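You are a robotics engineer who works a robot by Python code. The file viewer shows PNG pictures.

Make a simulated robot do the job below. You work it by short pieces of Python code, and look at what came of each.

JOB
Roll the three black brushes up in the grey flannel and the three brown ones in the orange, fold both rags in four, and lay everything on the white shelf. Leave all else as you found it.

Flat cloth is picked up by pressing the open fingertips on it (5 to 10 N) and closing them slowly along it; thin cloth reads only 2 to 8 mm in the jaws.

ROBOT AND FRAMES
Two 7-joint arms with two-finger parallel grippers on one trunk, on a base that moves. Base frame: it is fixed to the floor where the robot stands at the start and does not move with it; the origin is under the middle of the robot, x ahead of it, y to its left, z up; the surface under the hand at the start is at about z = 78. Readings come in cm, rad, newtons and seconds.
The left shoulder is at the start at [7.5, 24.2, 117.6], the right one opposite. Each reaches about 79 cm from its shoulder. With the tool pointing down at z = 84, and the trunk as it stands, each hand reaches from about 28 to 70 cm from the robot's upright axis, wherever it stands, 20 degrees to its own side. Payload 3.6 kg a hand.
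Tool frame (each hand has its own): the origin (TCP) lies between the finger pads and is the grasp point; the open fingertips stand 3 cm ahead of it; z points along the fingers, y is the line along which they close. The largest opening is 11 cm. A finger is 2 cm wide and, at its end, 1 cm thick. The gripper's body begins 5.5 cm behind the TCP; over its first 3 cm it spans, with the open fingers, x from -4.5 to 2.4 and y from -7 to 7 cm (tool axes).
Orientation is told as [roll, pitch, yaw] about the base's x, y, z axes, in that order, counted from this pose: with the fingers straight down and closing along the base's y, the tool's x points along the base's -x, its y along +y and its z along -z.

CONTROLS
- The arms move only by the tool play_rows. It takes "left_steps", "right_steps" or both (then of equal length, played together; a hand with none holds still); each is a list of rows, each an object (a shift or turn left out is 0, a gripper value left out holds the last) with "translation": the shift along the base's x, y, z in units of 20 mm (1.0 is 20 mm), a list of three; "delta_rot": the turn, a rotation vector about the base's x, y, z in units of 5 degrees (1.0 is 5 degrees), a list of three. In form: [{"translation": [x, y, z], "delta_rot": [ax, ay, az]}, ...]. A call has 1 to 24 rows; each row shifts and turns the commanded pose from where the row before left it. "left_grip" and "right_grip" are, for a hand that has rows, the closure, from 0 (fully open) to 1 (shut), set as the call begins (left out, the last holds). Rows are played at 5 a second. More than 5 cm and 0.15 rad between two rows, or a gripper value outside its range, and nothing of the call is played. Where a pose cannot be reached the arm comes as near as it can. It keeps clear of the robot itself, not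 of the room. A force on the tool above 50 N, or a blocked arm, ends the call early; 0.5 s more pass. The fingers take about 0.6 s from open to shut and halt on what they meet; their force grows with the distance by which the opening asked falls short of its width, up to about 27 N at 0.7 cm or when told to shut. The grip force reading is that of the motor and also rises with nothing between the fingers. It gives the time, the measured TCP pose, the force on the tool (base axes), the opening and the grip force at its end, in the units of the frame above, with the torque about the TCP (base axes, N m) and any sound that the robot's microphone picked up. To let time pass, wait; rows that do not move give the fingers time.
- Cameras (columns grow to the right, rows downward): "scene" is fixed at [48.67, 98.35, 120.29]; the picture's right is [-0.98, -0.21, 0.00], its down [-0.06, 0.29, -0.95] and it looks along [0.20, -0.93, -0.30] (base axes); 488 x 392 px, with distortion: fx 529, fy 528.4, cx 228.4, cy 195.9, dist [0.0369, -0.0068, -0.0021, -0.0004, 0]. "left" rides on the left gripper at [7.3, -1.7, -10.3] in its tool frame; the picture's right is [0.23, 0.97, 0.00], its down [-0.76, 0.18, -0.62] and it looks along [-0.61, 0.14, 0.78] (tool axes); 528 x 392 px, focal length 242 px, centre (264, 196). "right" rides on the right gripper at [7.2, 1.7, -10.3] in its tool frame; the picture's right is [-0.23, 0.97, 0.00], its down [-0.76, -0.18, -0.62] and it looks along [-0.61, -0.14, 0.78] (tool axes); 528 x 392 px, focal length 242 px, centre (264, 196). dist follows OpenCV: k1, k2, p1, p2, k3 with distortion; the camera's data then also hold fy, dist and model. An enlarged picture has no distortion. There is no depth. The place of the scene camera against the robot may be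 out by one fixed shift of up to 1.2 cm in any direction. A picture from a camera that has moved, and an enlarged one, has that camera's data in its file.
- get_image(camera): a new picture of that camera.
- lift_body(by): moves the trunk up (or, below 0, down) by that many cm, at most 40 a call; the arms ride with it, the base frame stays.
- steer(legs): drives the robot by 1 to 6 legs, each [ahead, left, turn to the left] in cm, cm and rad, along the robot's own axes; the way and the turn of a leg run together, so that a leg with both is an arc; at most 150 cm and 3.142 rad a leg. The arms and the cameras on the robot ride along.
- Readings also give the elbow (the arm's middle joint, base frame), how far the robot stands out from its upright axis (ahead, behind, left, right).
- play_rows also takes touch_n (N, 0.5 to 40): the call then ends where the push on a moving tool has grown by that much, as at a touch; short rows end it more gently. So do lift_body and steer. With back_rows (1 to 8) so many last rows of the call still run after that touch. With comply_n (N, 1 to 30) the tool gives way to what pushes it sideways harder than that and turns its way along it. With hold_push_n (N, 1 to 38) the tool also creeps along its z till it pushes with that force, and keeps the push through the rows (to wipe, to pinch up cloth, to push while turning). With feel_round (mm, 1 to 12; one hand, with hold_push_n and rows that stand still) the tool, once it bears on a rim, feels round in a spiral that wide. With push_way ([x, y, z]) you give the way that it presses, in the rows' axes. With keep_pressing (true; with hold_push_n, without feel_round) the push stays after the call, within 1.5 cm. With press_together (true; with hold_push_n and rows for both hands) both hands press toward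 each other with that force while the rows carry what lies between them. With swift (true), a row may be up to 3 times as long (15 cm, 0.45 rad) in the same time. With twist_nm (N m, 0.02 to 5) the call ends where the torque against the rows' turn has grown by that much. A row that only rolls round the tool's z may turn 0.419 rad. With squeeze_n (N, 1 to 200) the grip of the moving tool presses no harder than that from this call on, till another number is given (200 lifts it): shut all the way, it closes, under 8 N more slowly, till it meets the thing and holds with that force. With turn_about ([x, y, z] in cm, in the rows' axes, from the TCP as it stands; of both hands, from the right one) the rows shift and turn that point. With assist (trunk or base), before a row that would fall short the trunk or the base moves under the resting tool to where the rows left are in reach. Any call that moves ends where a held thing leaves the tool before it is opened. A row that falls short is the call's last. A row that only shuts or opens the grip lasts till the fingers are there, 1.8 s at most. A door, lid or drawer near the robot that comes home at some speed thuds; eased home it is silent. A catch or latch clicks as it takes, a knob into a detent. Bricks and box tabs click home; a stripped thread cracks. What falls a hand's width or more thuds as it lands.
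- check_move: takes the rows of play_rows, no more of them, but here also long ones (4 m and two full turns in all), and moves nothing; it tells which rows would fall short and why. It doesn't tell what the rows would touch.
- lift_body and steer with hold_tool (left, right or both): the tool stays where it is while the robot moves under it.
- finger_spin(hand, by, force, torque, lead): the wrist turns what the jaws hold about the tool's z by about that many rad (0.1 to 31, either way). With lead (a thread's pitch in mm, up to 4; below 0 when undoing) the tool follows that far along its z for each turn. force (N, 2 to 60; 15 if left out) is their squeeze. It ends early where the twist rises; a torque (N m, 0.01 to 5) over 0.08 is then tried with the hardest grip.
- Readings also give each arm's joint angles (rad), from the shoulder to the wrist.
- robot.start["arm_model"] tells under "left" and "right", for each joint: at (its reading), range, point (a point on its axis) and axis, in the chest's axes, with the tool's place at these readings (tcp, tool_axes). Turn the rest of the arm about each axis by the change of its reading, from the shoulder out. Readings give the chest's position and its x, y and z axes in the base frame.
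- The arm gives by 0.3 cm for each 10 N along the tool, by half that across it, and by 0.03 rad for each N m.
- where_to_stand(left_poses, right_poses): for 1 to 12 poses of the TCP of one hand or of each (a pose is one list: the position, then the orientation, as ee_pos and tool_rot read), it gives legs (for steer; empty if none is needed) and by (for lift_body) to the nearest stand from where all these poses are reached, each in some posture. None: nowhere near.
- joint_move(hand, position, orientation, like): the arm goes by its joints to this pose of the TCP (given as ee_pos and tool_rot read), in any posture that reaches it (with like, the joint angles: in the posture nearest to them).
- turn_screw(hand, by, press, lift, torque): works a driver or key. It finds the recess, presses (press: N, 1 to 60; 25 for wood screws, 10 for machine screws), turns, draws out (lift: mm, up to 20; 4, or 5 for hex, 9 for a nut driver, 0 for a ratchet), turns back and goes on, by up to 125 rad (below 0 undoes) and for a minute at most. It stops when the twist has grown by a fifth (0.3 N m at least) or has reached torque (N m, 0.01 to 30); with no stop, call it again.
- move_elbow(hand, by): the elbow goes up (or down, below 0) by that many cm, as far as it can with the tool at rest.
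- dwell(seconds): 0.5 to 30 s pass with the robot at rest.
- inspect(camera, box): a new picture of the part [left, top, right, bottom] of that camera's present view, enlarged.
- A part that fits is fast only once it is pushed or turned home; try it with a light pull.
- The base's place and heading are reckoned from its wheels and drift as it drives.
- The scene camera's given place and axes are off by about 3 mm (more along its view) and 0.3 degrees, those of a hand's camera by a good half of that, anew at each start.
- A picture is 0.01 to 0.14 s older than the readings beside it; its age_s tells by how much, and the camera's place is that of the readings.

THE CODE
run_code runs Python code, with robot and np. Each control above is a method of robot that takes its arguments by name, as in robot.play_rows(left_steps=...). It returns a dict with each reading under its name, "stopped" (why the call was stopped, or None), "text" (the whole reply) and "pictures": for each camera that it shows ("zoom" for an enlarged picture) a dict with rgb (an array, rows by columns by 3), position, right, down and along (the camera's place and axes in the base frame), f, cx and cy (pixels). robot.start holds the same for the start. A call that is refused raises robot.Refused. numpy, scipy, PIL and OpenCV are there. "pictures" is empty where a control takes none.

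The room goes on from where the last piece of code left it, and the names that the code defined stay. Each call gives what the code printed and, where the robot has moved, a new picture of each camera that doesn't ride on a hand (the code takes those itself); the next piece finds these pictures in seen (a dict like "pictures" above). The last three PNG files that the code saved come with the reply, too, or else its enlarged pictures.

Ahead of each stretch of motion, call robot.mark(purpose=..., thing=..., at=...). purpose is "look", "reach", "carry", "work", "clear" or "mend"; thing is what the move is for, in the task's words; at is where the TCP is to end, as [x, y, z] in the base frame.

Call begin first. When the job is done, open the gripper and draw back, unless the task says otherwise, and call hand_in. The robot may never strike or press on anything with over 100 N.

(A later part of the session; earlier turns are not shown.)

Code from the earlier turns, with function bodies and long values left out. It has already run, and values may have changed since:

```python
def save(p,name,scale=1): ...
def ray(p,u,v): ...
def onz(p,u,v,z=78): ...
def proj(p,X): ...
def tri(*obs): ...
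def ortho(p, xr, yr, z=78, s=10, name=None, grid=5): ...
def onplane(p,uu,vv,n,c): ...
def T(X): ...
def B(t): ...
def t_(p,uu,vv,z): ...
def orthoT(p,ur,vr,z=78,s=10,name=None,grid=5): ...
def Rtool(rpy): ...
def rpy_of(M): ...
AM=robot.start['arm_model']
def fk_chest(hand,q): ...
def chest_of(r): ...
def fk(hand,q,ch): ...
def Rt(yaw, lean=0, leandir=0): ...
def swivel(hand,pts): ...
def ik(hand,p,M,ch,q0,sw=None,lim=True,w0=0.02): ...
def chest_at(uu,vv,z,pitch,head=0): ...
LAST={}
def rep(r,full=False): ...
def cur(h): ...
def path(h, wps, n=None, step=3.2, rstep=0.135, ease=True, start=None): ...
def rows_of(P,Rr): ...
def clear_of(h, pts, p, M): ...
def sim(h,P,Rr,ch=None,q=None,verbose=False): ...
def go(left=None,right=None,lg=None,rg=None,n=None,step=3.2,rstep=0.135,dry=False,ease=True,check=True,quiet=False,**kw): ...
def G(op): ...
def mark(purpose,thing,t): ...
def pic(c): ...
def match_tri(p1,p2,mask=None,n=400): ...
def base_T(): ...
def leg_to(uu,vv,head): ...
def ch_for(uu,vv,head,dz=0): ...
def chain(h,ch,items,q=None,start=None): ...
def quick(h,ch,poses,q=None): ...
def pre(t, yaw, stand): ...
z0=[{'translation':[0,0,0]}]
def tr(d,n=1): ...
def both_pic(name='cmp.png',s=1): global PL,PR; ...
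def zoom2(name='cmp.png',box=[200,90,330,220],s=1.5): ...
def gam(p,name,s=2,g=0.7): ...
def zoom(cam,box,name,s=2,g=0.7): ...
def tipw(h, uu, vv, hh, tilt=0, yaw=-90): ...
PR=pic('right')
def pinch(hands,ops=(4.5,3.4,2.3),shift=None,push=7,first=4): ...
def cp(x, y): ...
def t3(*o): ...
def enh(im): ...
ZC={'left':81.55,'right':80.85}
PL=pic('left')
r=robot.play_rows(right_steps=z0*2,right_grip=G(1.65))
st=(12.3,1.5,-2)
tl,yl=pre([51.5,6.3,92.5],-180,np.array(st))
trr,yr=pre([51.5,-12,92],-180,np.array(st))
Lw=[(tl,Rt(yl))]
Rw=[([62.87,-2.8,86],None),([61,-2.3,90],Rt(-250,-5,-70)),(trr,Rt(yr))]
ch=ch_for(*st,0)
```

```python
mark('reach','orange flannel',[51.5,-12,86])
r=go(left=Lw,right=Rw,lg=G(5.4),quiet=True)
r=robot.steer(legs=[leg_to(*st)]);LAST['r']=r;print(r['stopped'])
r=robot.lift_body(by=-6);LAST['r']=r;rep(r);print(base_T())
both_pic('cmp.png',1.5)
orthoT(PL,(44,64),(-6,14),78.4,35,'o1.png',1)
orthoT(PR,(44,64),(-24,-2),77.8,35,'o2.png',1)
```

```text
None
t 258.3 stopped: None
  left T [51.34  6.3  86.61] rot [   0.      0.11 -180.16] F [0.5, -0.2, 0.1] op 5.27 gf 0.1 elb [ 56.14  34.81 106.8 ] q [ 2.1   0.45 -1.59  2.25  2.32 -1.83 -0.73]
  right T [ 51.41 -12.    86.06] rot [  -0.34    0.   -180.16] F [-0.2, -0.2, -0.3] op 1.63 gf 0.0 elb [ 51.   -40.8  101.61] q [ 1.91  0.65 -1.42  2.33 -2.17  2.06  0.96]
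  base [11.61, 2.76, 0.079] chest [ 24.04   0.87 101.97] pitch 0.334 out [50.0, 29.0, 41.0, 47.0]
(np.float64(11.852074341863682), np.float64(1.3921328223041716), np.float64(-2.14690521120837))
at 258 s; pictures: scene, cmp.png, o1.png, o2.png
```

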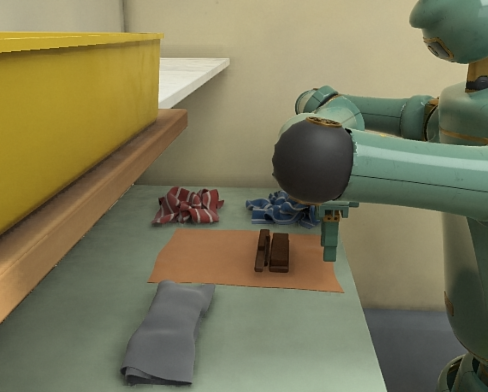

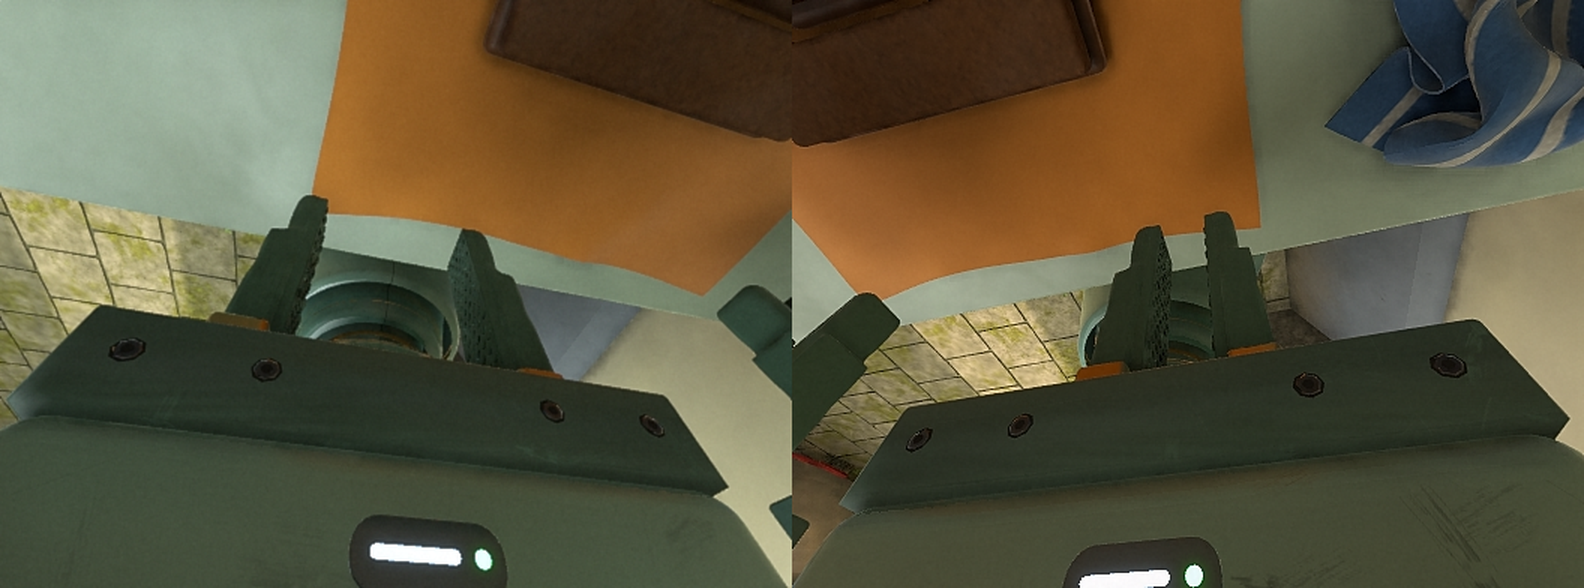

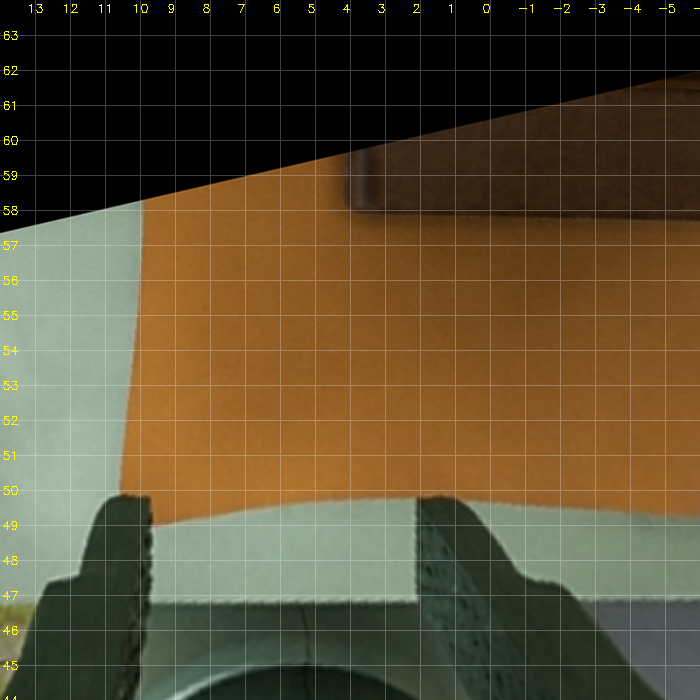

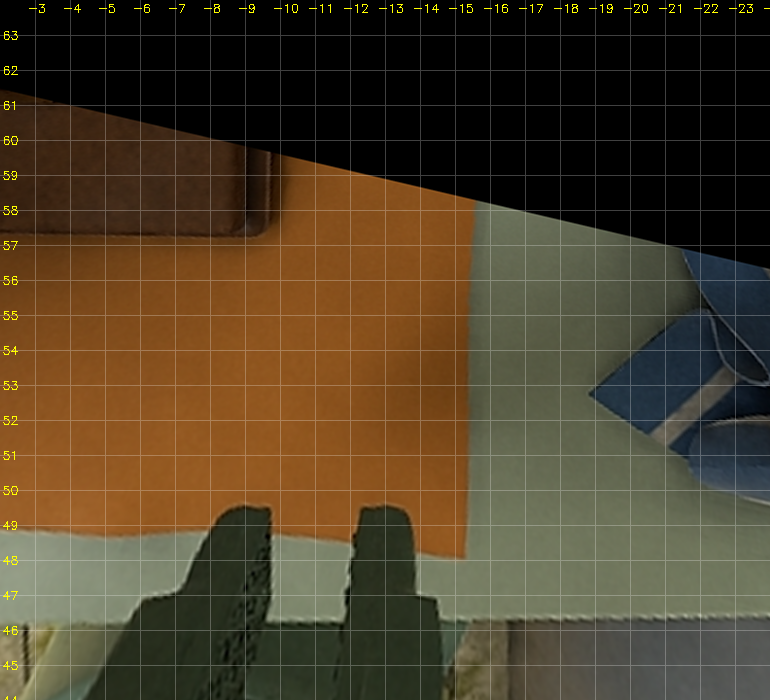

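```python
mark('reach','orange flannel',[48.65,-11.1,80.8])
r=go(left=[([49.7,6.3,83],Rt(-180)),([49.65,6.3,ZC['left']+0.15],None)],right=[([48.8,-11.1,82.5],Rt(-180)),([48.7,-11.1,ZC['right']+0.15],None)],rg=G(5.4),n=5,quiet=True)
r=pinch(['left','right'],ops=(4.5,3.4,2.3,1.3,0),shift={'left':[0,-0.19,0],'right':[0,0.19,0]})
both_pic('cmp.png',1.5)
zoom('scene',[240,200,360,310],'z.png')
```

```text
pressed [('left', 81.36, [1.5, 0.4, 7.4]), ('right', 80.86, [-1.6, -1.2, 7.8])]
t 266.1 stopped: None
  left T [49.76  5.24 81.38] rot [   0.29   -0.11 -180.16] F [0.0, -2.7, 7.1] op 0.24 gf 27.4 elb [ 57.01  33.2  103.  ] q [ 1.98  0.4  -1.67  2.29  2.12 -1.78 -0.66]
  right T [ 48.72 -10.1   80.88] rot [   0.      0.   -179.99] F [-0.2, 3.3, 2.9] op 0.34 gf 5.0 elb [ 52.04 -38.83  98.09] q [ 1.79  0.57 -1.51  2.4  -2.31  2.01  1.12]
  base [11.62, 2.76, 0.079] chest [ 24.11   0.9  101.95] pitch 0.335 out [50.0, 29.0, 40.0, 45.0]
   left_mean force : [0.43, -2.19, 5.13]
   right_mean force : [-0.02, 2.07, 4.96]
   left joints allow a turn about the tool's z of : [2.967, -4.887]
   right joints allow a turn about the tool's z of : [2.269, -4.363]
at 266 s; pictures: scene, cmp.png, z.png
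```

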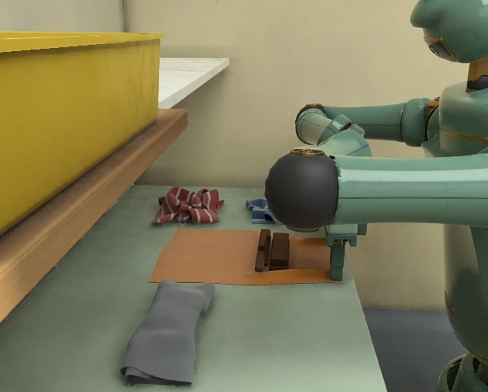

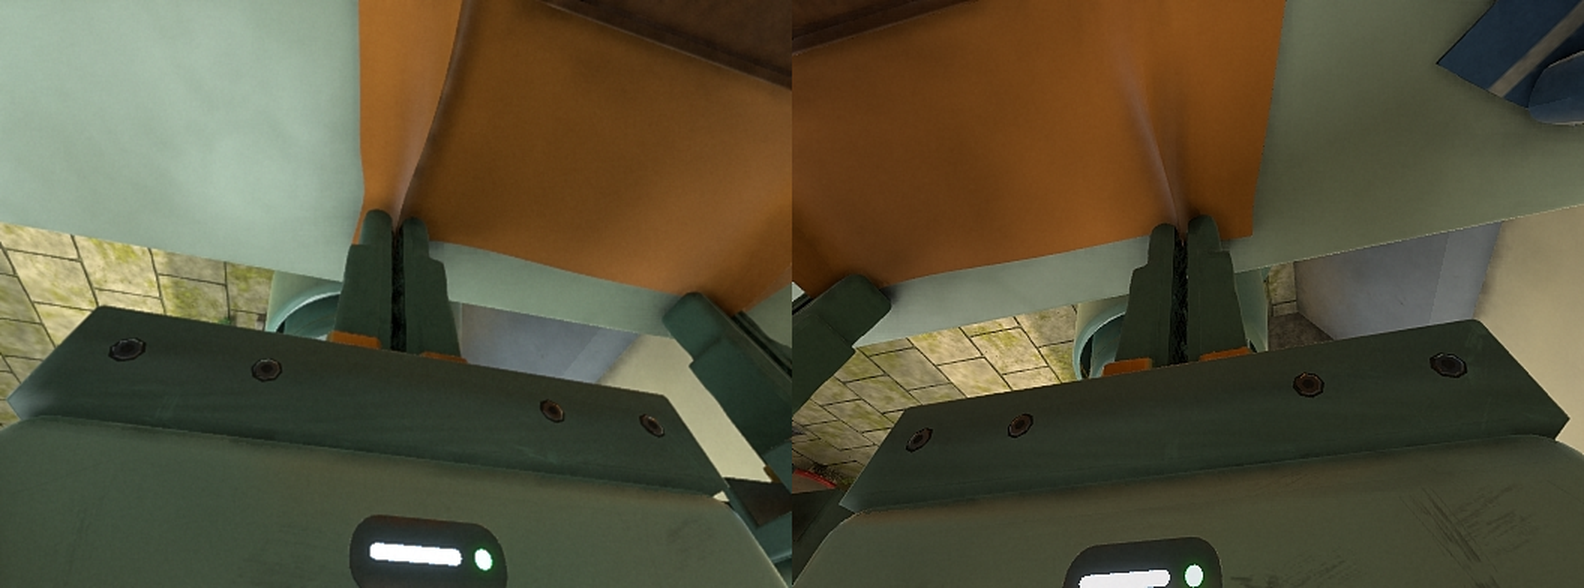

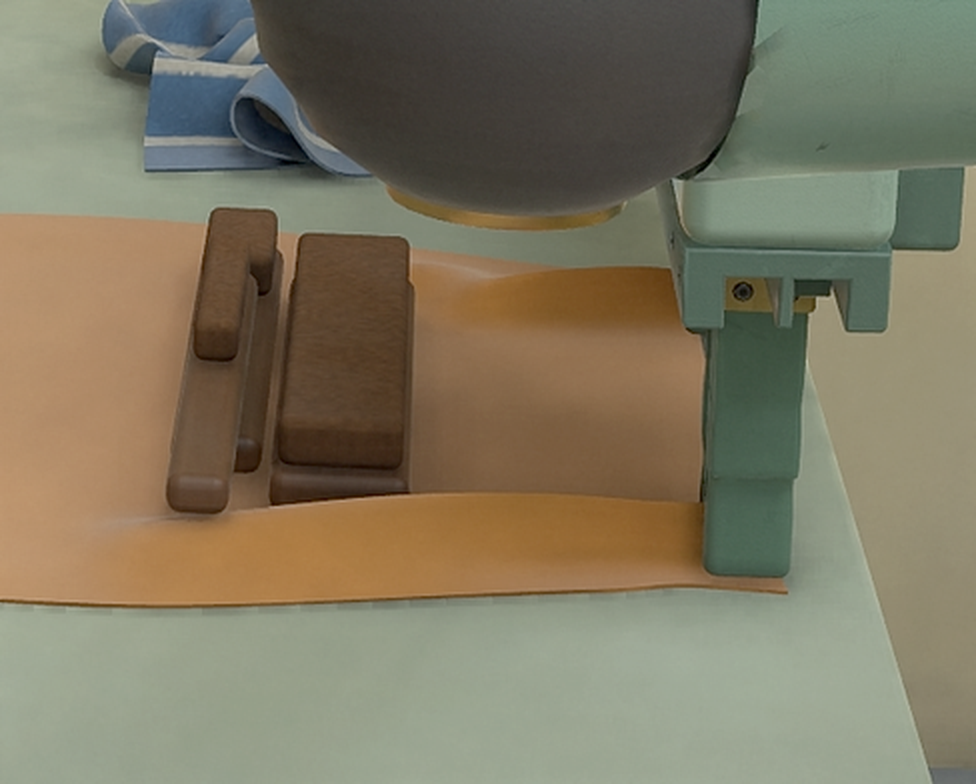

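```python
vl,vr=5.2,-10.1
Lw=[tipw('left',50.3,vl,2.0,1,-180),tipw('left',52.3,vl,4.8,5,-180),tipw('left',56,vl,6.2,11,-180),tipw('left',59.3,vl,5.6,16,-180),tipw('left',60.8,vl,4.2,18,-180)]
Rw=[tipw('right',49.4,vr,2.0,1,-180),tipw('right',51.5,vr,4.9,5,-180),tipw('right',55.4,vr,6.3,11,-180),tipw('right',58.8,vr,5.6,16,-180),tipw('right',60.4,vr,4.2,18,-180)]
go(left=Lw,right=Rw,dry=True,step=1.6)
mark('work','orange flannel',Rw[-1][0])
r=go(left=Lw,right=Rw,step=1.6,lg=1,rg=1)
both_pic('cmp.png',1.5)
zoom('scene',[220,190,340,300],'z.png')
```

```text
rows 12
left sim: err 0.00 shelf 4.6 wall 52.7 end q [ 1.98  0.37 -1.59  1.64  2.62 -2.03 -1.15] elb [ 57.29  32.25 103.48] sw 93
right sim: err 0.00 shelf 5.4 wall 9.6 end q [ 1.93  0.46 -1.54  1.69 -2.    2.13  0.48] elb [ 53.76 -35.71 101.87] sw 89
check: every row is in reach
t 268.9 stopped: None
  left T [61.77  5.29 85.4 ] rot [  -0.11  -17.99 -179.59] F [0.5, -4.5, 0.3] op 0.24 gf 27.1 elb [ 57.25  32.37 103.6 ] q [ 1.99  0.37 -1.6   1.64  2.62 -2.01 -1.15]
  right T [ 61.31 -10.11  84.75] rot [  -0.29  -17.99 -179.76] F [-0.8, 3.9, 0.4] op 0.31 gf 3.9 elb [ 53.73 -35.77 101.9 ] q [ 1.93  0.46 -1.55  1.7  -1.98  2.12  0.48]
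  base [11.62, 2.76, 0.079] chest [ 24.16   0.9  101.94] pitch 0.335 out [63.0, 29.0, 39.0, 42.0]
   left joints allow a turn about the tool's z of : [2.443, -4.712]
   right joints allow a turn about the tool's z of : [2.967, -3.491]
at 269 s; pictures: scene, cmp.png, z.png
```

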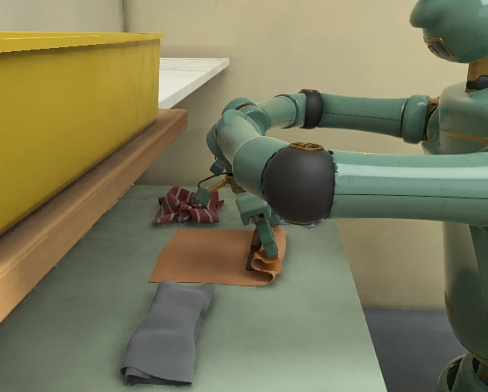

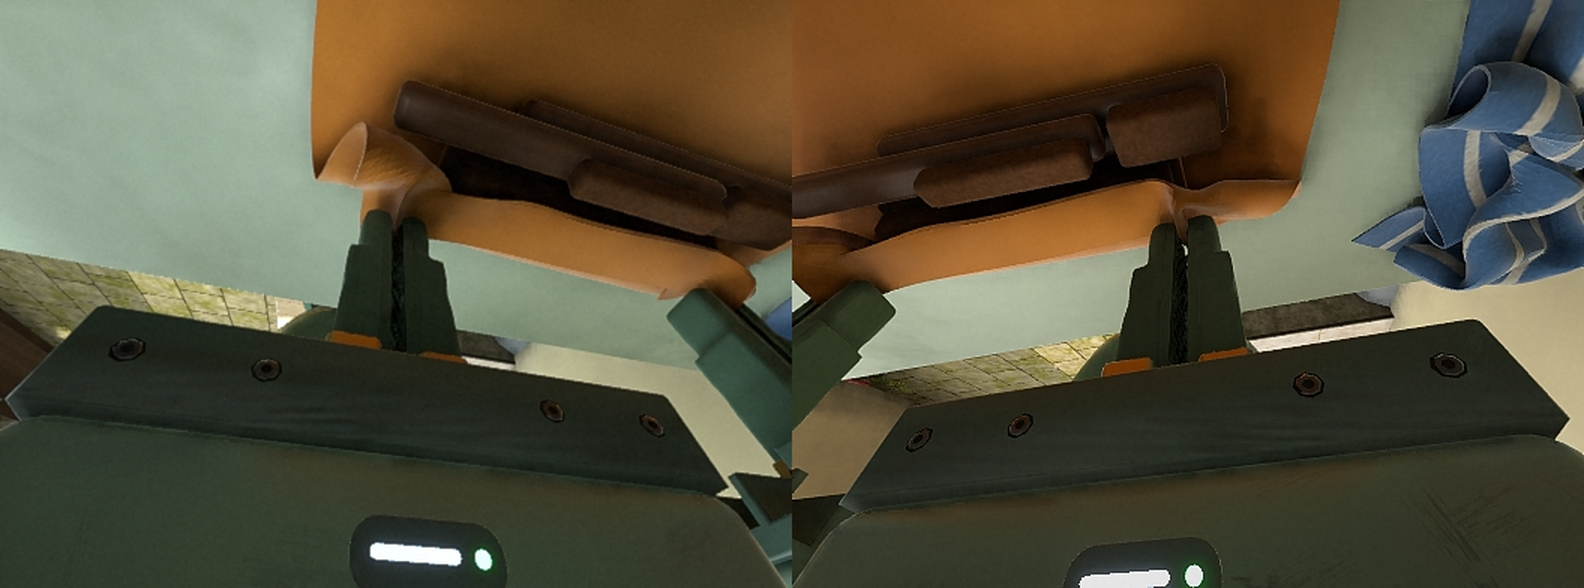

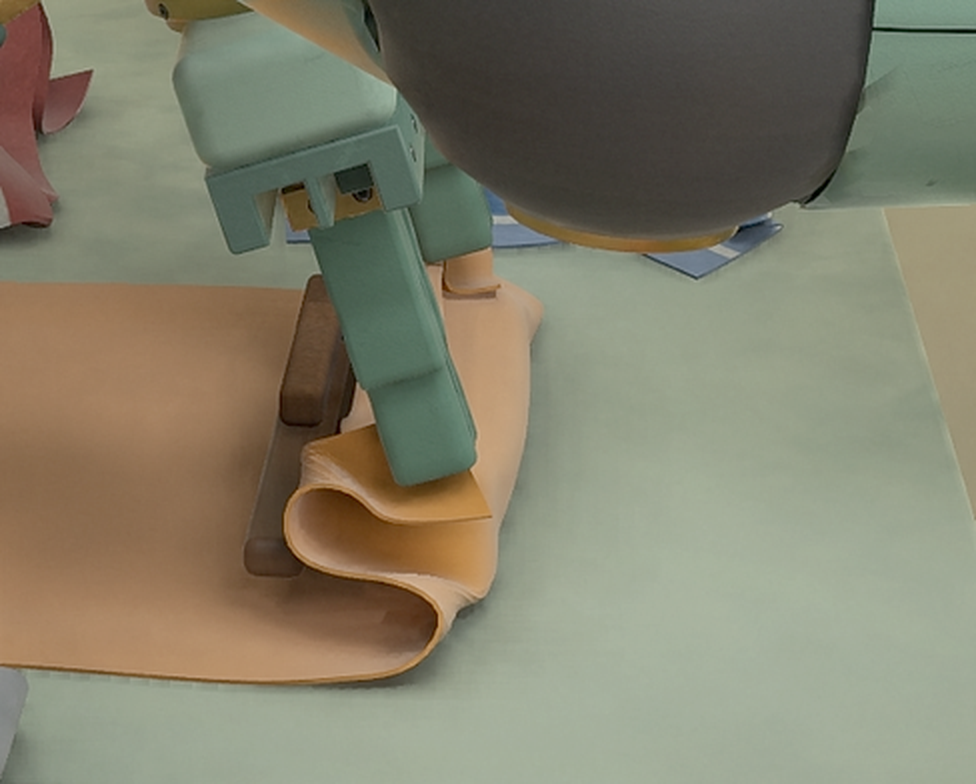

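```python
mark('clear','orange flannel',[65,-10.1,85])
r=go(left=[tipw('left',61.6,vl,4.3,18,-180),tipw('left',65.0,vl,4.6,15,-180)],right=[tipw('right',61.2,vr,4.3,18,-180),tipw('right',64.6,vr,4.6,15,-180)],n=5,lg=G(1.6),rg=G(1.6),quiet=True)
zoom('scene',[200,190,320,300],'z.png')
Lw=[tipw('left',70,5.3,4.7,3,-180),tipw('left',80.5,5.6,3.2,-11,-180)]
Rw=[tipw('right',70,-10.6,4.7,3,-180),tipw('right',80.3,-11.8,3.2,-11,-180)]
go(left=Lw,right=Rw,dry=True)
both_pic('cmp.png',1.5)
```

```text
rows 6
left sim: err 0.00 shelf 1.3 wall 52.7 end q [ 1.9   0.23 -1.48  1.18  1.96 -1.87 -1.56] elb [ 58.13  28.03 101.25] sw 85
right sim: err 0.00 shelf 2.0 wall 14.3 end q [ 1.94  0.33 -1.58  1.23 -2.23  1.76  0.33] elb [ 55.19 -31.81 102.22] sw 91
check: every row is in reach
at 270 s; pictures: scene, z.png, cmp.png
```

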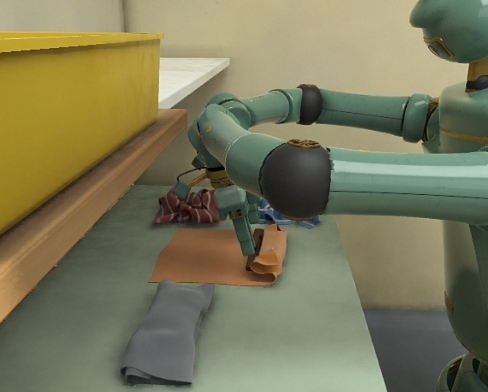

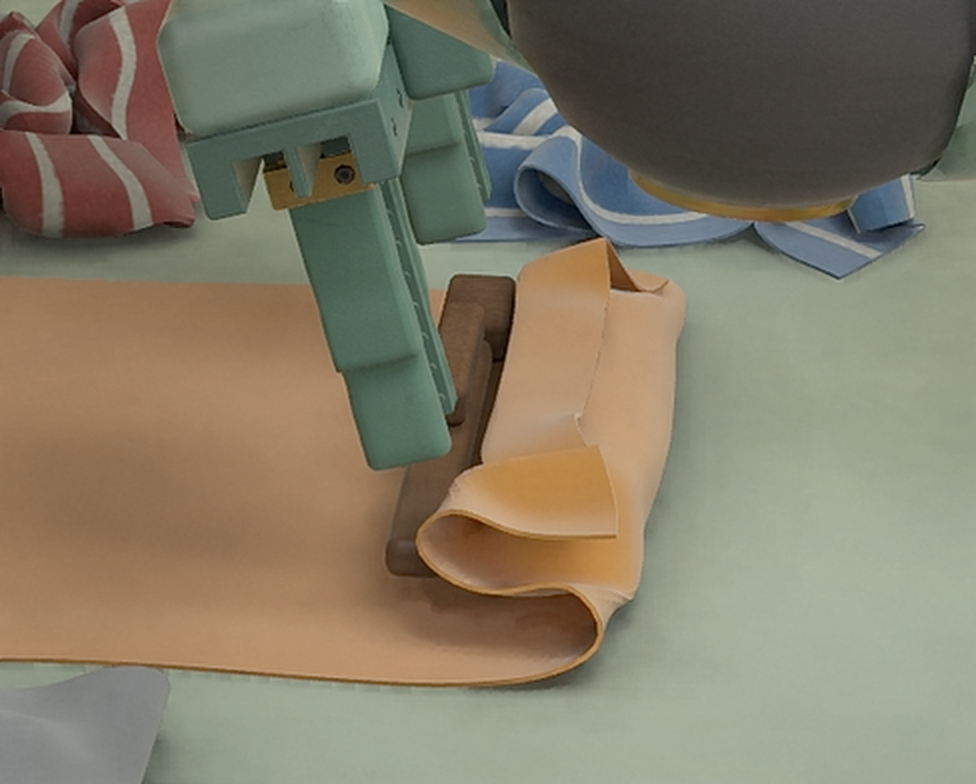

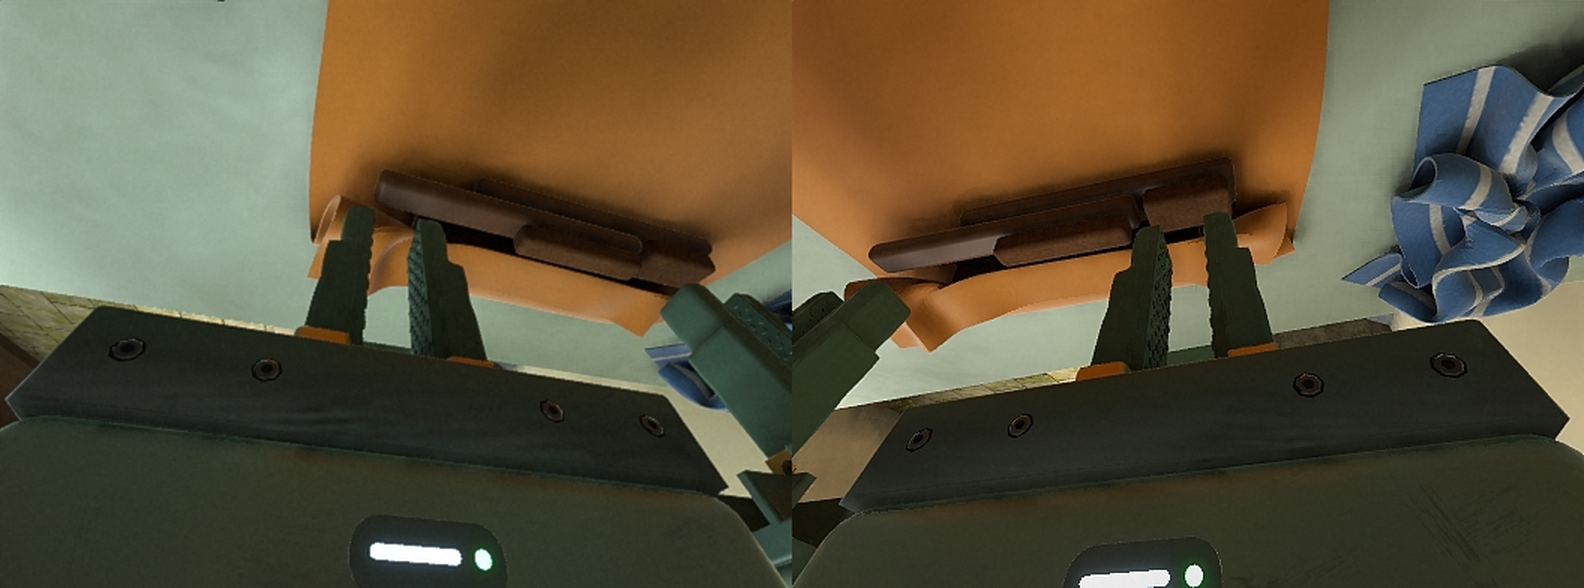

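```python
ZS=zoom('scene',[235,210,305,295],'z.png')
ZR=zoom('right',[20,120,360,260],'zr.png')
ZL=zoom('left',[180,100,480,250],'zl.png')
print(ZS['rgb'].shape,ZR['rgb'].shape,ZL['rgb'].shape)
rep(LAST['r'])
```

```text
(392, 488, 3) (392, 528, 3) (392, 528, 3)
t 270.4 stopped: None
  left T [65.77  5.2  86.05] rot [   0.    -15.01 -180.16] F [-0.3, -0.6, 0.5] op 1.63 gf 0.2 elb [ 57.58  31.   103.8 ] q [ 1.99  0.33 -1.59  1.49  2.59 -2.07 -1.22]
  right T [ 65.39 -10.16  85.27] rot [   0.29  -15.18 -180.39] F [-0.4, -0.2, -0.1] op 1.6 gf 0.1 elb [ 54.29 -34.25 103.19] q [ 1.98  0.41 -1.59  1.53 -2.    2.11  0.38]
  base [11.62, 2.76, 0.079] chest [ 24.17   0.91 101.94] pitch 0.335 out [66.0, 29.0, 38.0, 40.0]
   left joints allow a turn about the tool's z of : [2.269, -4.712]
   right joints allow a turn about the tool's z of : [2.967, -3.316]
at 270 s; pictures: z.png, zr.png, zl.png
```

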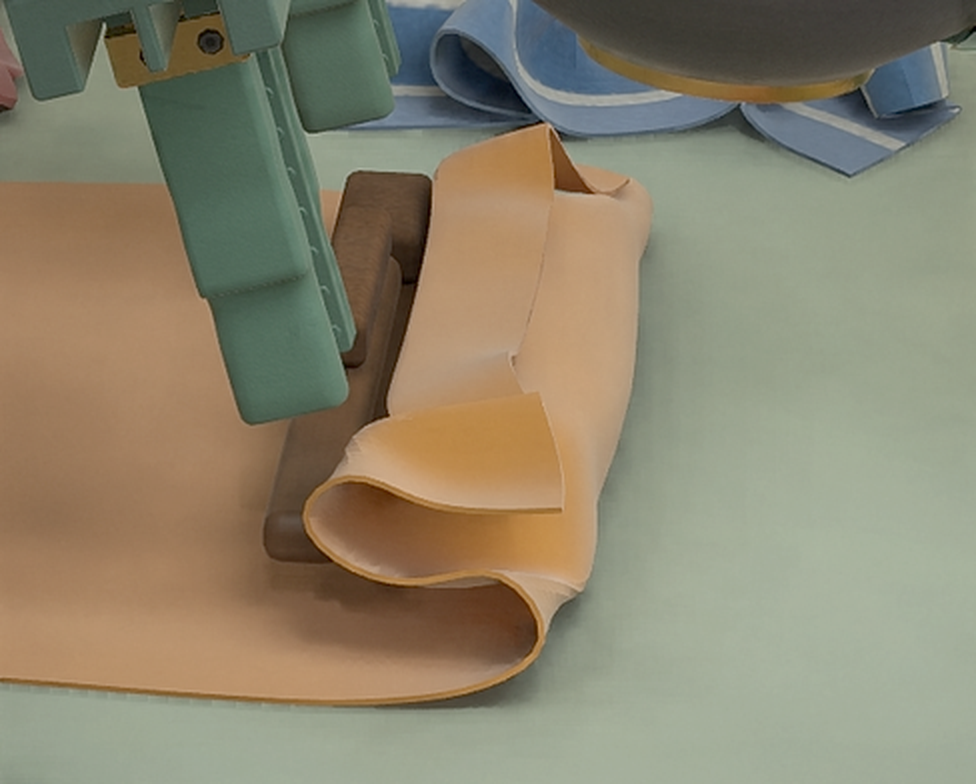

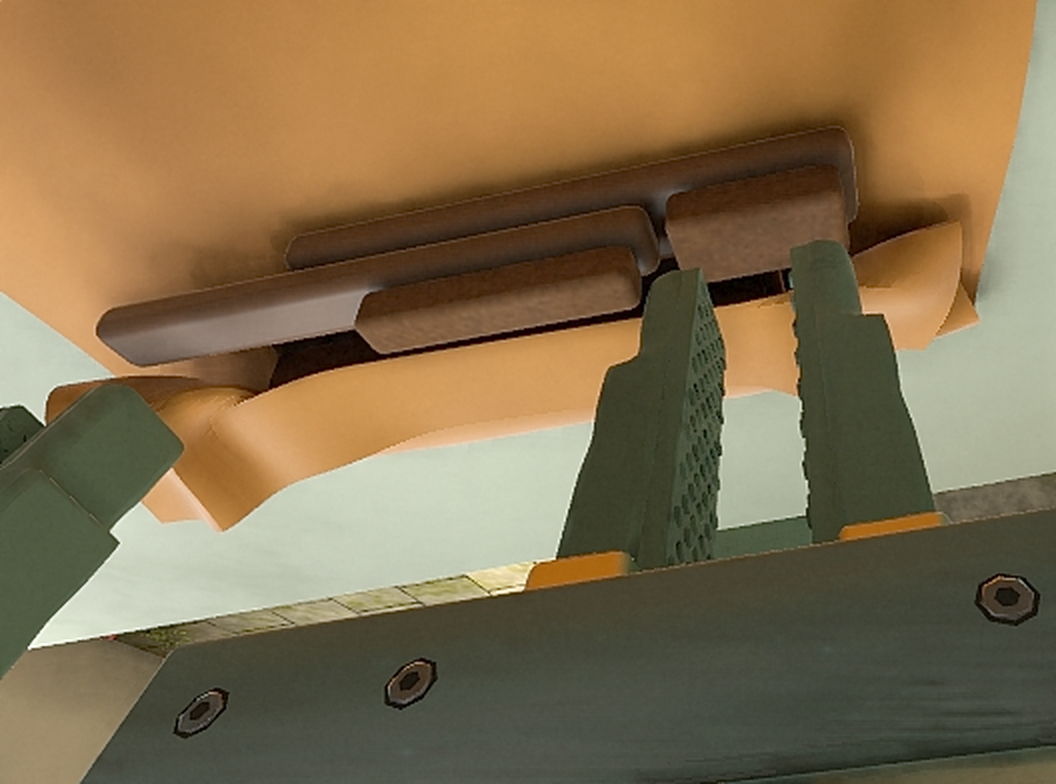

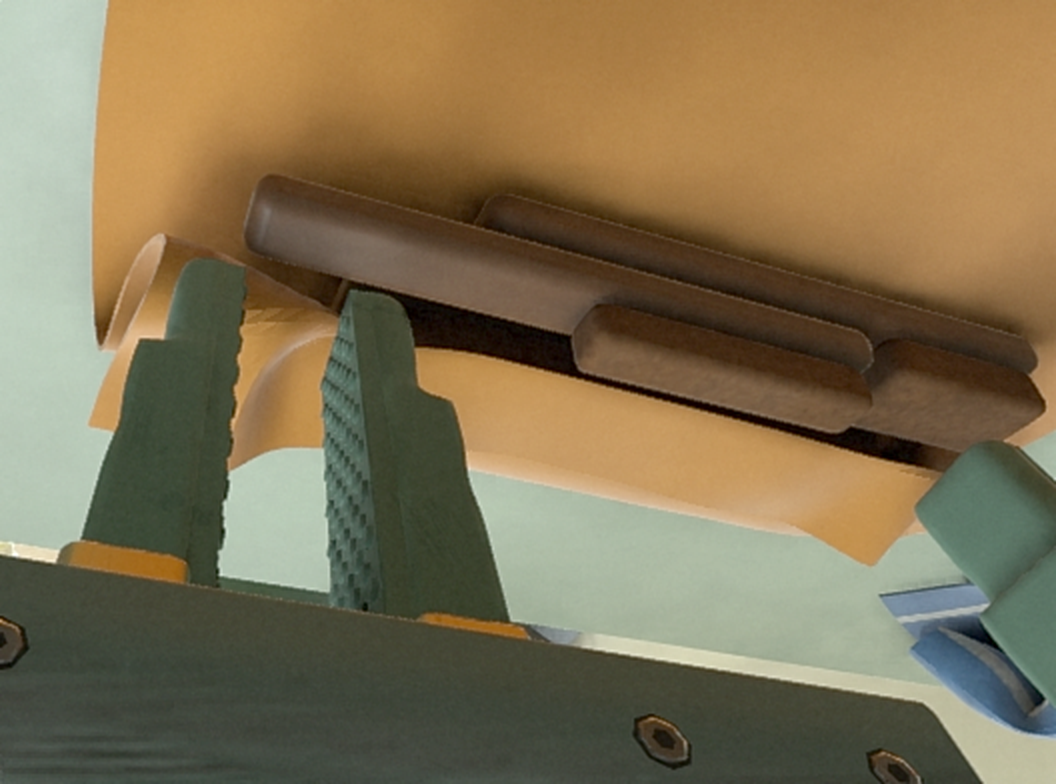

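```python
def o(p,x,y): return (p,x/2,y/2)
print('left corner', t3(o(ZS,564,510),o(ZL,90,425)), t3(o(ZS,564,510),o(ZR,163,521)), t3(o(ZL,90,425),o(ZR,163,521)))
print('left peak', t3(o(ZS,539,393),o(ZR,221,530)), t3(o(ZS,539,393),o(ZL,228,472)))
print('right peak', t3(o(ZS,549,123),o(ZL,872,566)))
print('right corner', t3(o(ZS,629,180),o(ZR,924,349)))
print('thin head top far-left corner', t3(o(ZL,574,345),o(ZR,356,322)))
print('thin head top near-left corner', t3(o(ZL,580,371),o(ZR,379,353)))
for nm,x,y in [('left finger outer tip',245,422),('left finger outer tip2',345,402),('r finger',305,131),('r finger2',393,116)]:
    pass
# fingertip corners by model projected in the scene zoom
for h in ('left','right'):
    p,M=cur(h)
    for sy in (-1,1):
        c=[p+M@np.array([sx,sy*1.8,3.0]) for sx in (-1,1)]
        print(h,sy,[T(x) for x in c],proj(ZS,c)*2)
```

```text
left corner (array([59.5 ,  8.94, 81.85]), [0.02, 0.02]) (array([59.59,  8.83, 81.71]), [0.1, 0.1]) (array([59.52,  8.94, 81.72]), [0.14, 0.14])
left peak (array([60.13,  5.96, 82.79]), [0.1, 0.1]) (array([60.02,  5.71, 82.81]), [0.06, 0.06])
right peak (array([ 60.04, -10.89,  82.17]), [0.06, 0.06])
right corner (array([ 58.24, -13.64,  79.69]), [0.08, 0.08])
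thin head top far-left corner (array([64.42, -0.73, 81.  ]), [0.27, 0.27])
thin head top near-left corner (array([63.91, -1.02, 81.4 ]), [0.12, 0.12])
left -1 [array([64.03,  7.01, 83.41]), array([65.96,  7.  , 82.89])] [[327.76 380.17]
 [225.77 401.16]]
left 1 [array([64.02,  3.41, 83.41]), array([65.95,  3.4 , 82.89])] [[338.59 307.17]
 [240.2  327.67]]
right -1 [array([63.65, -8.36, 82.63]), array([65.58, -8.37, 82.1 ])] [[383.9  135.17]
 [295.88 154.17]]
right 1 [array([ 63.63, -11.96,  82.65]), array([ 65.56, -11.97,  82.12])] [[391.99  78.82]
 [306.65  97.42]]
at 270 s; pictures: none, as the robot has not moved
```

```python
def both(wl,yaw=-180): return dict(left=[tipw('left',a+dl,vl,b,c,yaw) for a,b,c in wl],right=[tipw('right',a+dr,vr,b,c,yaw) for a,b,c in wl])
vl,vr,dl,dr=5.3,-10.4,0,-0.2
w1=[(63,5.8,9),(59.5,5.9,2),(57.6,5.2,-3),(57.3,3.75,-5)]
go(**both(w1),dry=True,step=2.2)
mark('mend','orange flannel',[65,-10.4,84.2])
r=go(**both(w1),step=2.2,lg=G(0.9),rg=G(0.9),quiet=True)
w2=[(61,3.7,-5),(63.5,3.55,-5),(66.6,3.3,-5)]
r=go(**both(w2),step=1.3)
ZS=zoom('scene',[225,205,305,295],'z.png')
both_pic('cmp.png',1.5)
```

```text
rows 6
left sim: err 0.00 shelf 2.5 wall 52.7 end q [ 2.04  0.43 -1.6   2.11  2.2  -1.88 -0.82] elb [ 56.67  34.21 104.93] sw 95
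right sim: err 0.00 shelf 3.3 wall 9.4 end q [ 1.92  0.58 -1.5   2.18 -2.27  1.99  0.9 ] elb [ 52.1  -39.12 101.71] sw 88
check: every row is in reach
t 274.2 stopped: None
  left T [66.34  5.41 84.8 ] rot [   0.11    4.76 -180.11] F [0.0, 0.0, 0.3] op 0.88 gf 0.1 elb [ 57.06  33.41 103.11] q [ 1.97  0.4  -1.57  1.77  2.16 -1.92 -1.12]
  right T [ 66.22 -10.34  84.07] rot [   0.      4.98 -179.76] F [-0.4, -0.4, 0.3] op 0.82 gf 0.1 elb [ 53.17 -36.92 102.3 ] q [ 1.94  0.5  -1.56  1.81 -2.23  1.91  0.65]
  base [11.62, 2.76, 0.079] chest [ 24.15   0.9  101.94] pitch 0.335 out [64.0, 29.0, 39.0, 42.0]
   left joints allow a turn about the tool's z of : [2.443, -4.887]
   right joints allow a turn about the tool's z of : [2.618, -3.84]
at 274 s; pictures: scene, z.png, cmp.png
```

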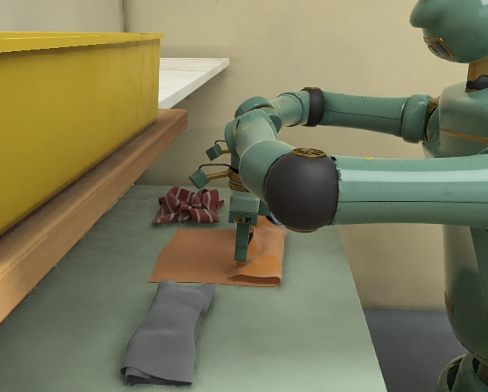

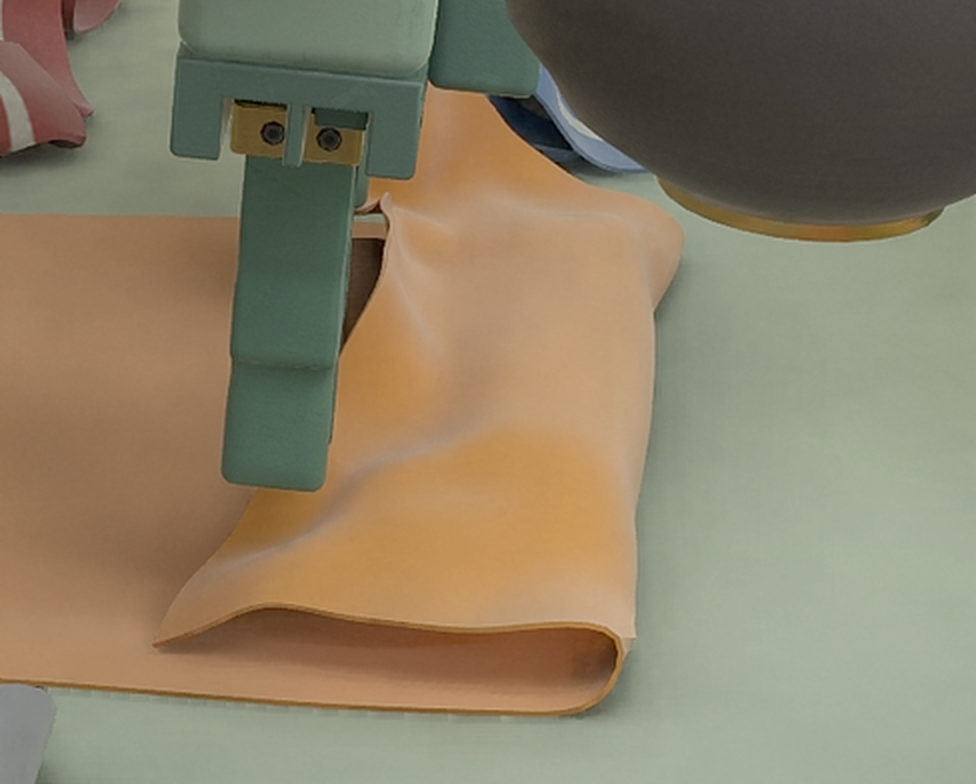

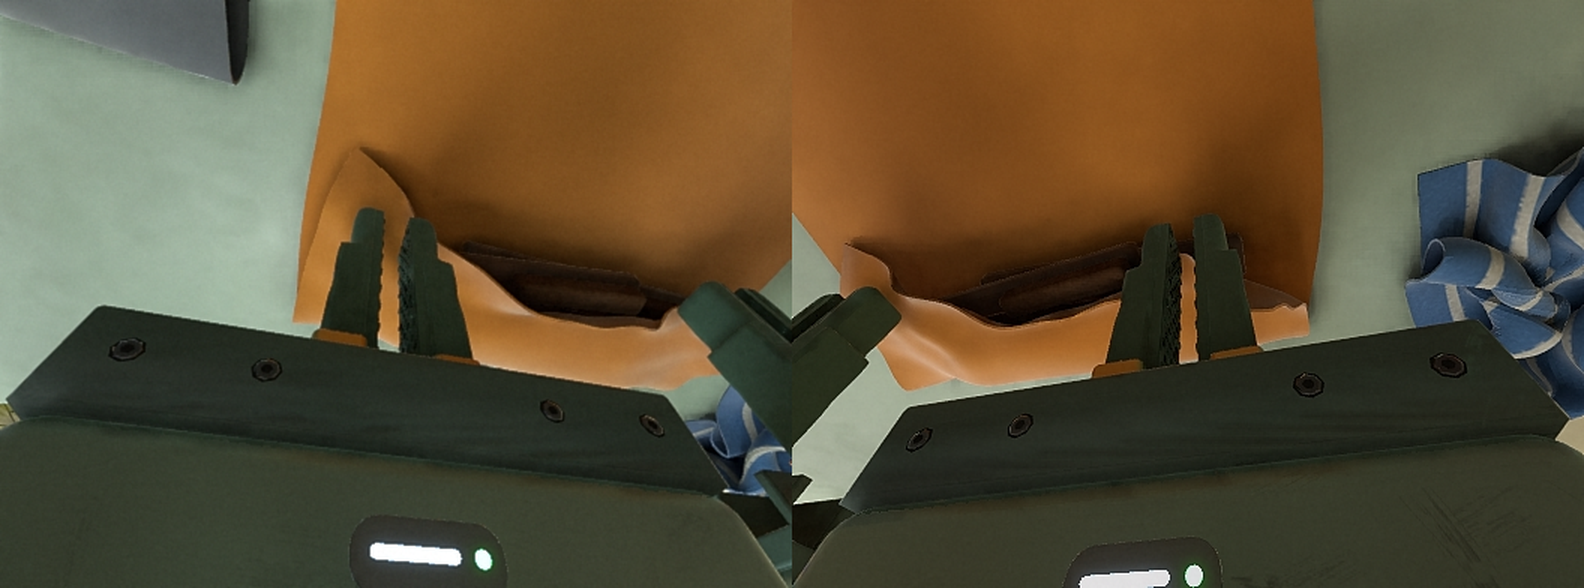

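```python
Lw=[tipw('left',72,5.4,3.3,-7,-180),tipw('left',80.8,5.7,2.6,-10,-180)]
Rw=[tipw('right',72,-10.8,3.3,-7,-180),tipw('right',80.5,-11.8,2.6,-10,-180)]
go(left=Lw,right=Rw,dry=True)
mark('reach','orange flannel',Rw[-1][0])
r=go(left=Lw,right=Rw,lg=G(5.4),rg=G(5.4))
both_pic('cmp.png',1.5)
orthoT(PL,(66,90),(-6,14),78.4,35,'o1.png',1)
orthoT(PR,(66,90),(-24,-2),77.8,35,'o2.png',1)
```

```text
rows 6
left sim: err 0.00 shelf 2.9 wall 52.9 end q [ 1.89  0.22 -1.47  1.14  1.97 -1.87 -1.59] elb [ 58.14  27.59 100.85] sw 85
right sim: err 0.00 shelf 3.6 wall 11.5 end q [ 1.93  0.31 -1.58  1.19 -2.22  1.76  0.31] elb [ 55.31 -31.33 101.96] sw 91
check: every row is in reach
t 276.4 stopped: None
  left T [80.3   5.65 84.15] rot [  -0.4     9.97 -180.16] F [0.0, -0.2, 0.4] op 5.37 gf 0.0 elb [ 58.19  27.42 100.71] q [ 1.88  0.21 -1.46  1.14  1.96 -1.9  -1.58]
  right T [ 79.98 -11.78  83.43] rot [   0.4     9.8  -180.28] F [-0.6, -0.4, 0.2] op 5.37 gf 0.1 elb [ 55.35 -31.26 102.2 ] q [ 1.94  0.31 -1.59  1.19 -2.22  1.76  0.31]
  base [11.62, 2.76, 0.079] chest [ 24.17   0.9  101.94] pitch 0.335 out [76.0, 29.0, 35.0, 37.0]
   left joints allow a turn about the tool's z of : [1.396, -5.061]
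   right joints allow a turn about the tool's z of : [2.967, -3.316]
at 276 s; pictures: scene, cmp.png, o1.png, o2.png
```

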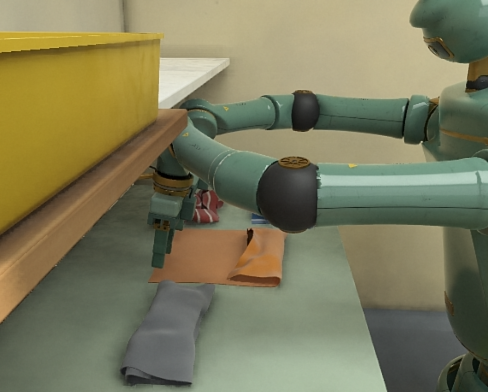

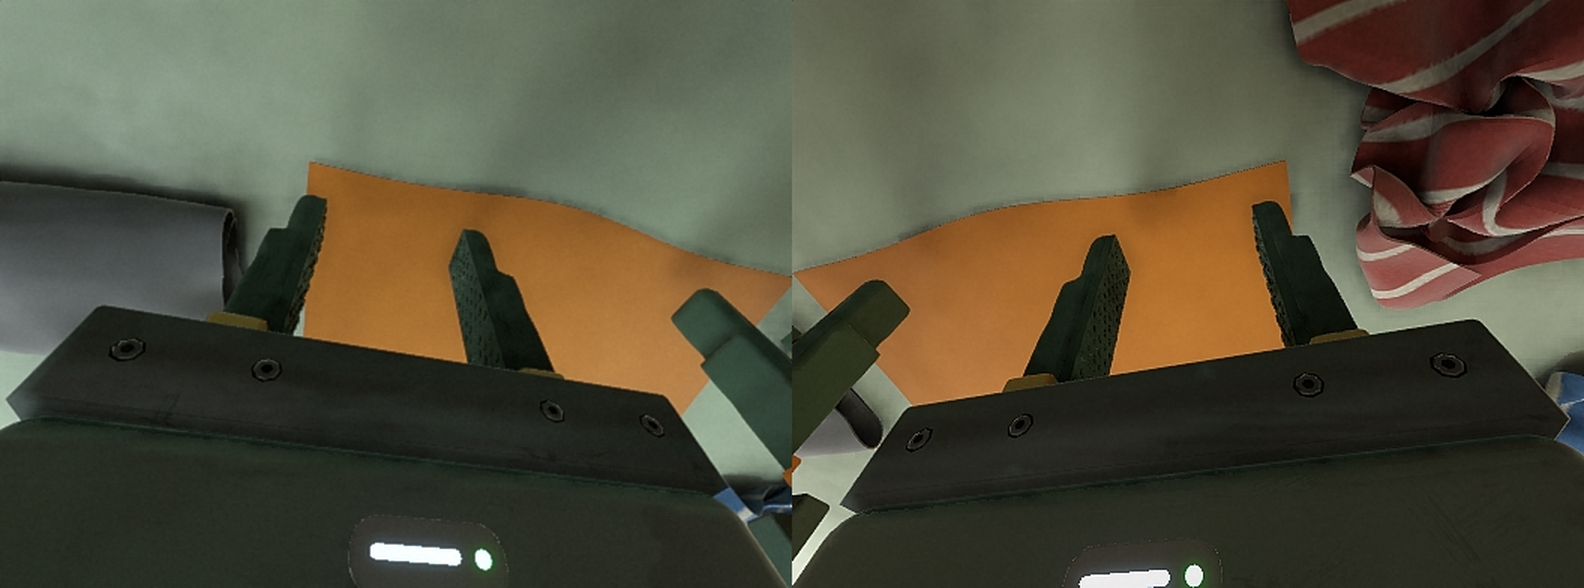

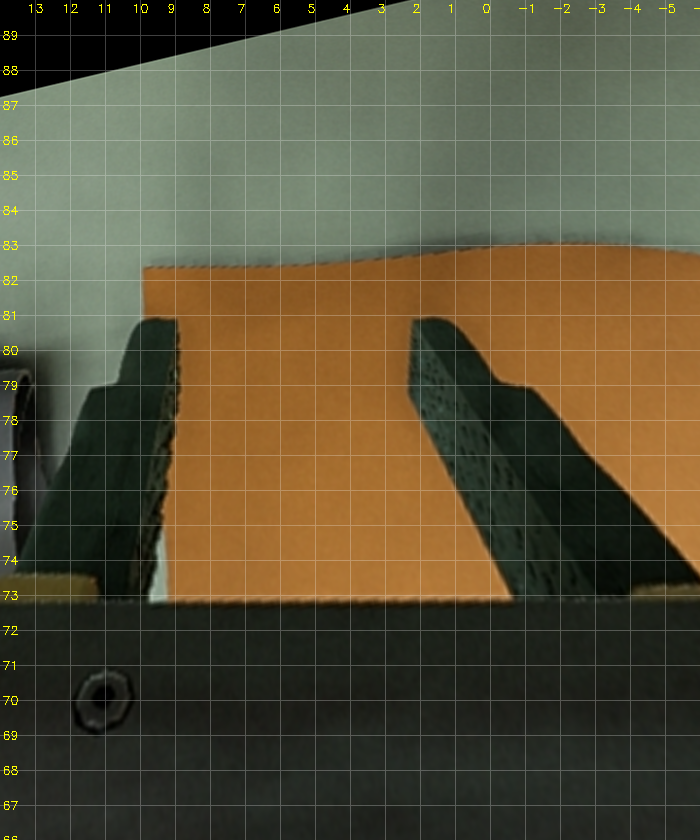

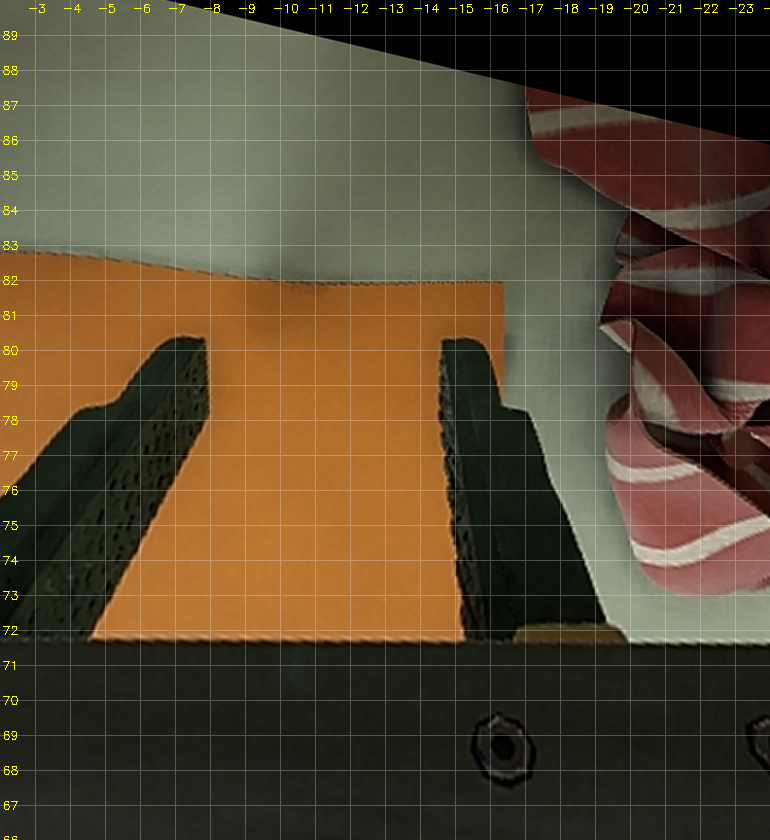

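```python
Lw=[tipw('left',82.1,5.6,1.0,-6,-180),tipw('left',82.3,5.6,0.25,-5,-180)]
Rw=[tipw('right',81.7,-12.0,1.0,-6,-180),tipw('right',81.85,-12.0,0.25,-5,-180)]
go(left=Lw,right=Rw,dry=True)
mark('reach','orange flannel',Rw[-1][0])
r=go(left=Lw,right=Rw,n=4,quiet=True)
if r is not None:
    r=pinch(['left','right'],ops=(4.5,3.4,2.3,1.3,0),shift={'left':[0,-0.22,0],'right':[0,0.22,0]})
both_pic('cmp.png',1.5)
zoom('scene',[130,190,300,310],'z.png')
```

```text
rows 2
left sim: err 0.00 shelf 3.4 wall 53.1 end q [ 1.84  0.11 -1.43  0.87  1.98 -1.9  -1.73] elb [58.22 24.17 99.54] sw 82
right sim: err 0.00 shelf 4.1 wall 17.3 end q [ 1.9   0.21 -1.61  0.95 -2.16  1.77  0.15] elb [ 55.99 -28.24 100.96] sw 92
check: every row is in reach
pressed [('left', 81.65, [0.3, 0.1, 7.4]), ('right', 80.72, [-0.6, -0.4, 7.4])]
t 282.7 stopped: None
  left T [81.98  4.41 81.66] rot [   0.29    5.39 -179.71] F [0.2, -2.9, 4.6] op 0.24 gf 27.6 elb [58.09 23.22 99.4 ] q [ 1.84  0.07 -1.43  0.85  1.97 -1.89 -1.73]
  right T [ 81.55 -10.79  80.89] rot [  -0.4     5.33 -179.76] F [-0.1, 3.5, 6.6] op 0.24 gf 26.7 elb [ 56.08 -27.49 100.8 ] q [ 1.9   0.19 -1.61  0.94 -2.15  1.76  0.17]
  base [11.62, 2.76, 0.079] chest [ 24.08   0.92 101.95] pitch 0.334 out [79.0, 29.0, 31.0, 34.0]
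   left_mean force : [0.08, -1.69, 4.81]
   right_mean force : [-0.21, 1.24, 6.24]
   left joints allow a turn about the tool's z of : [1.222, -5.061]
   right joints allow a turn about the tool's z of : [2.967, -3.142]
at 283 s; pictures: scene, cmp.png, z.png
```

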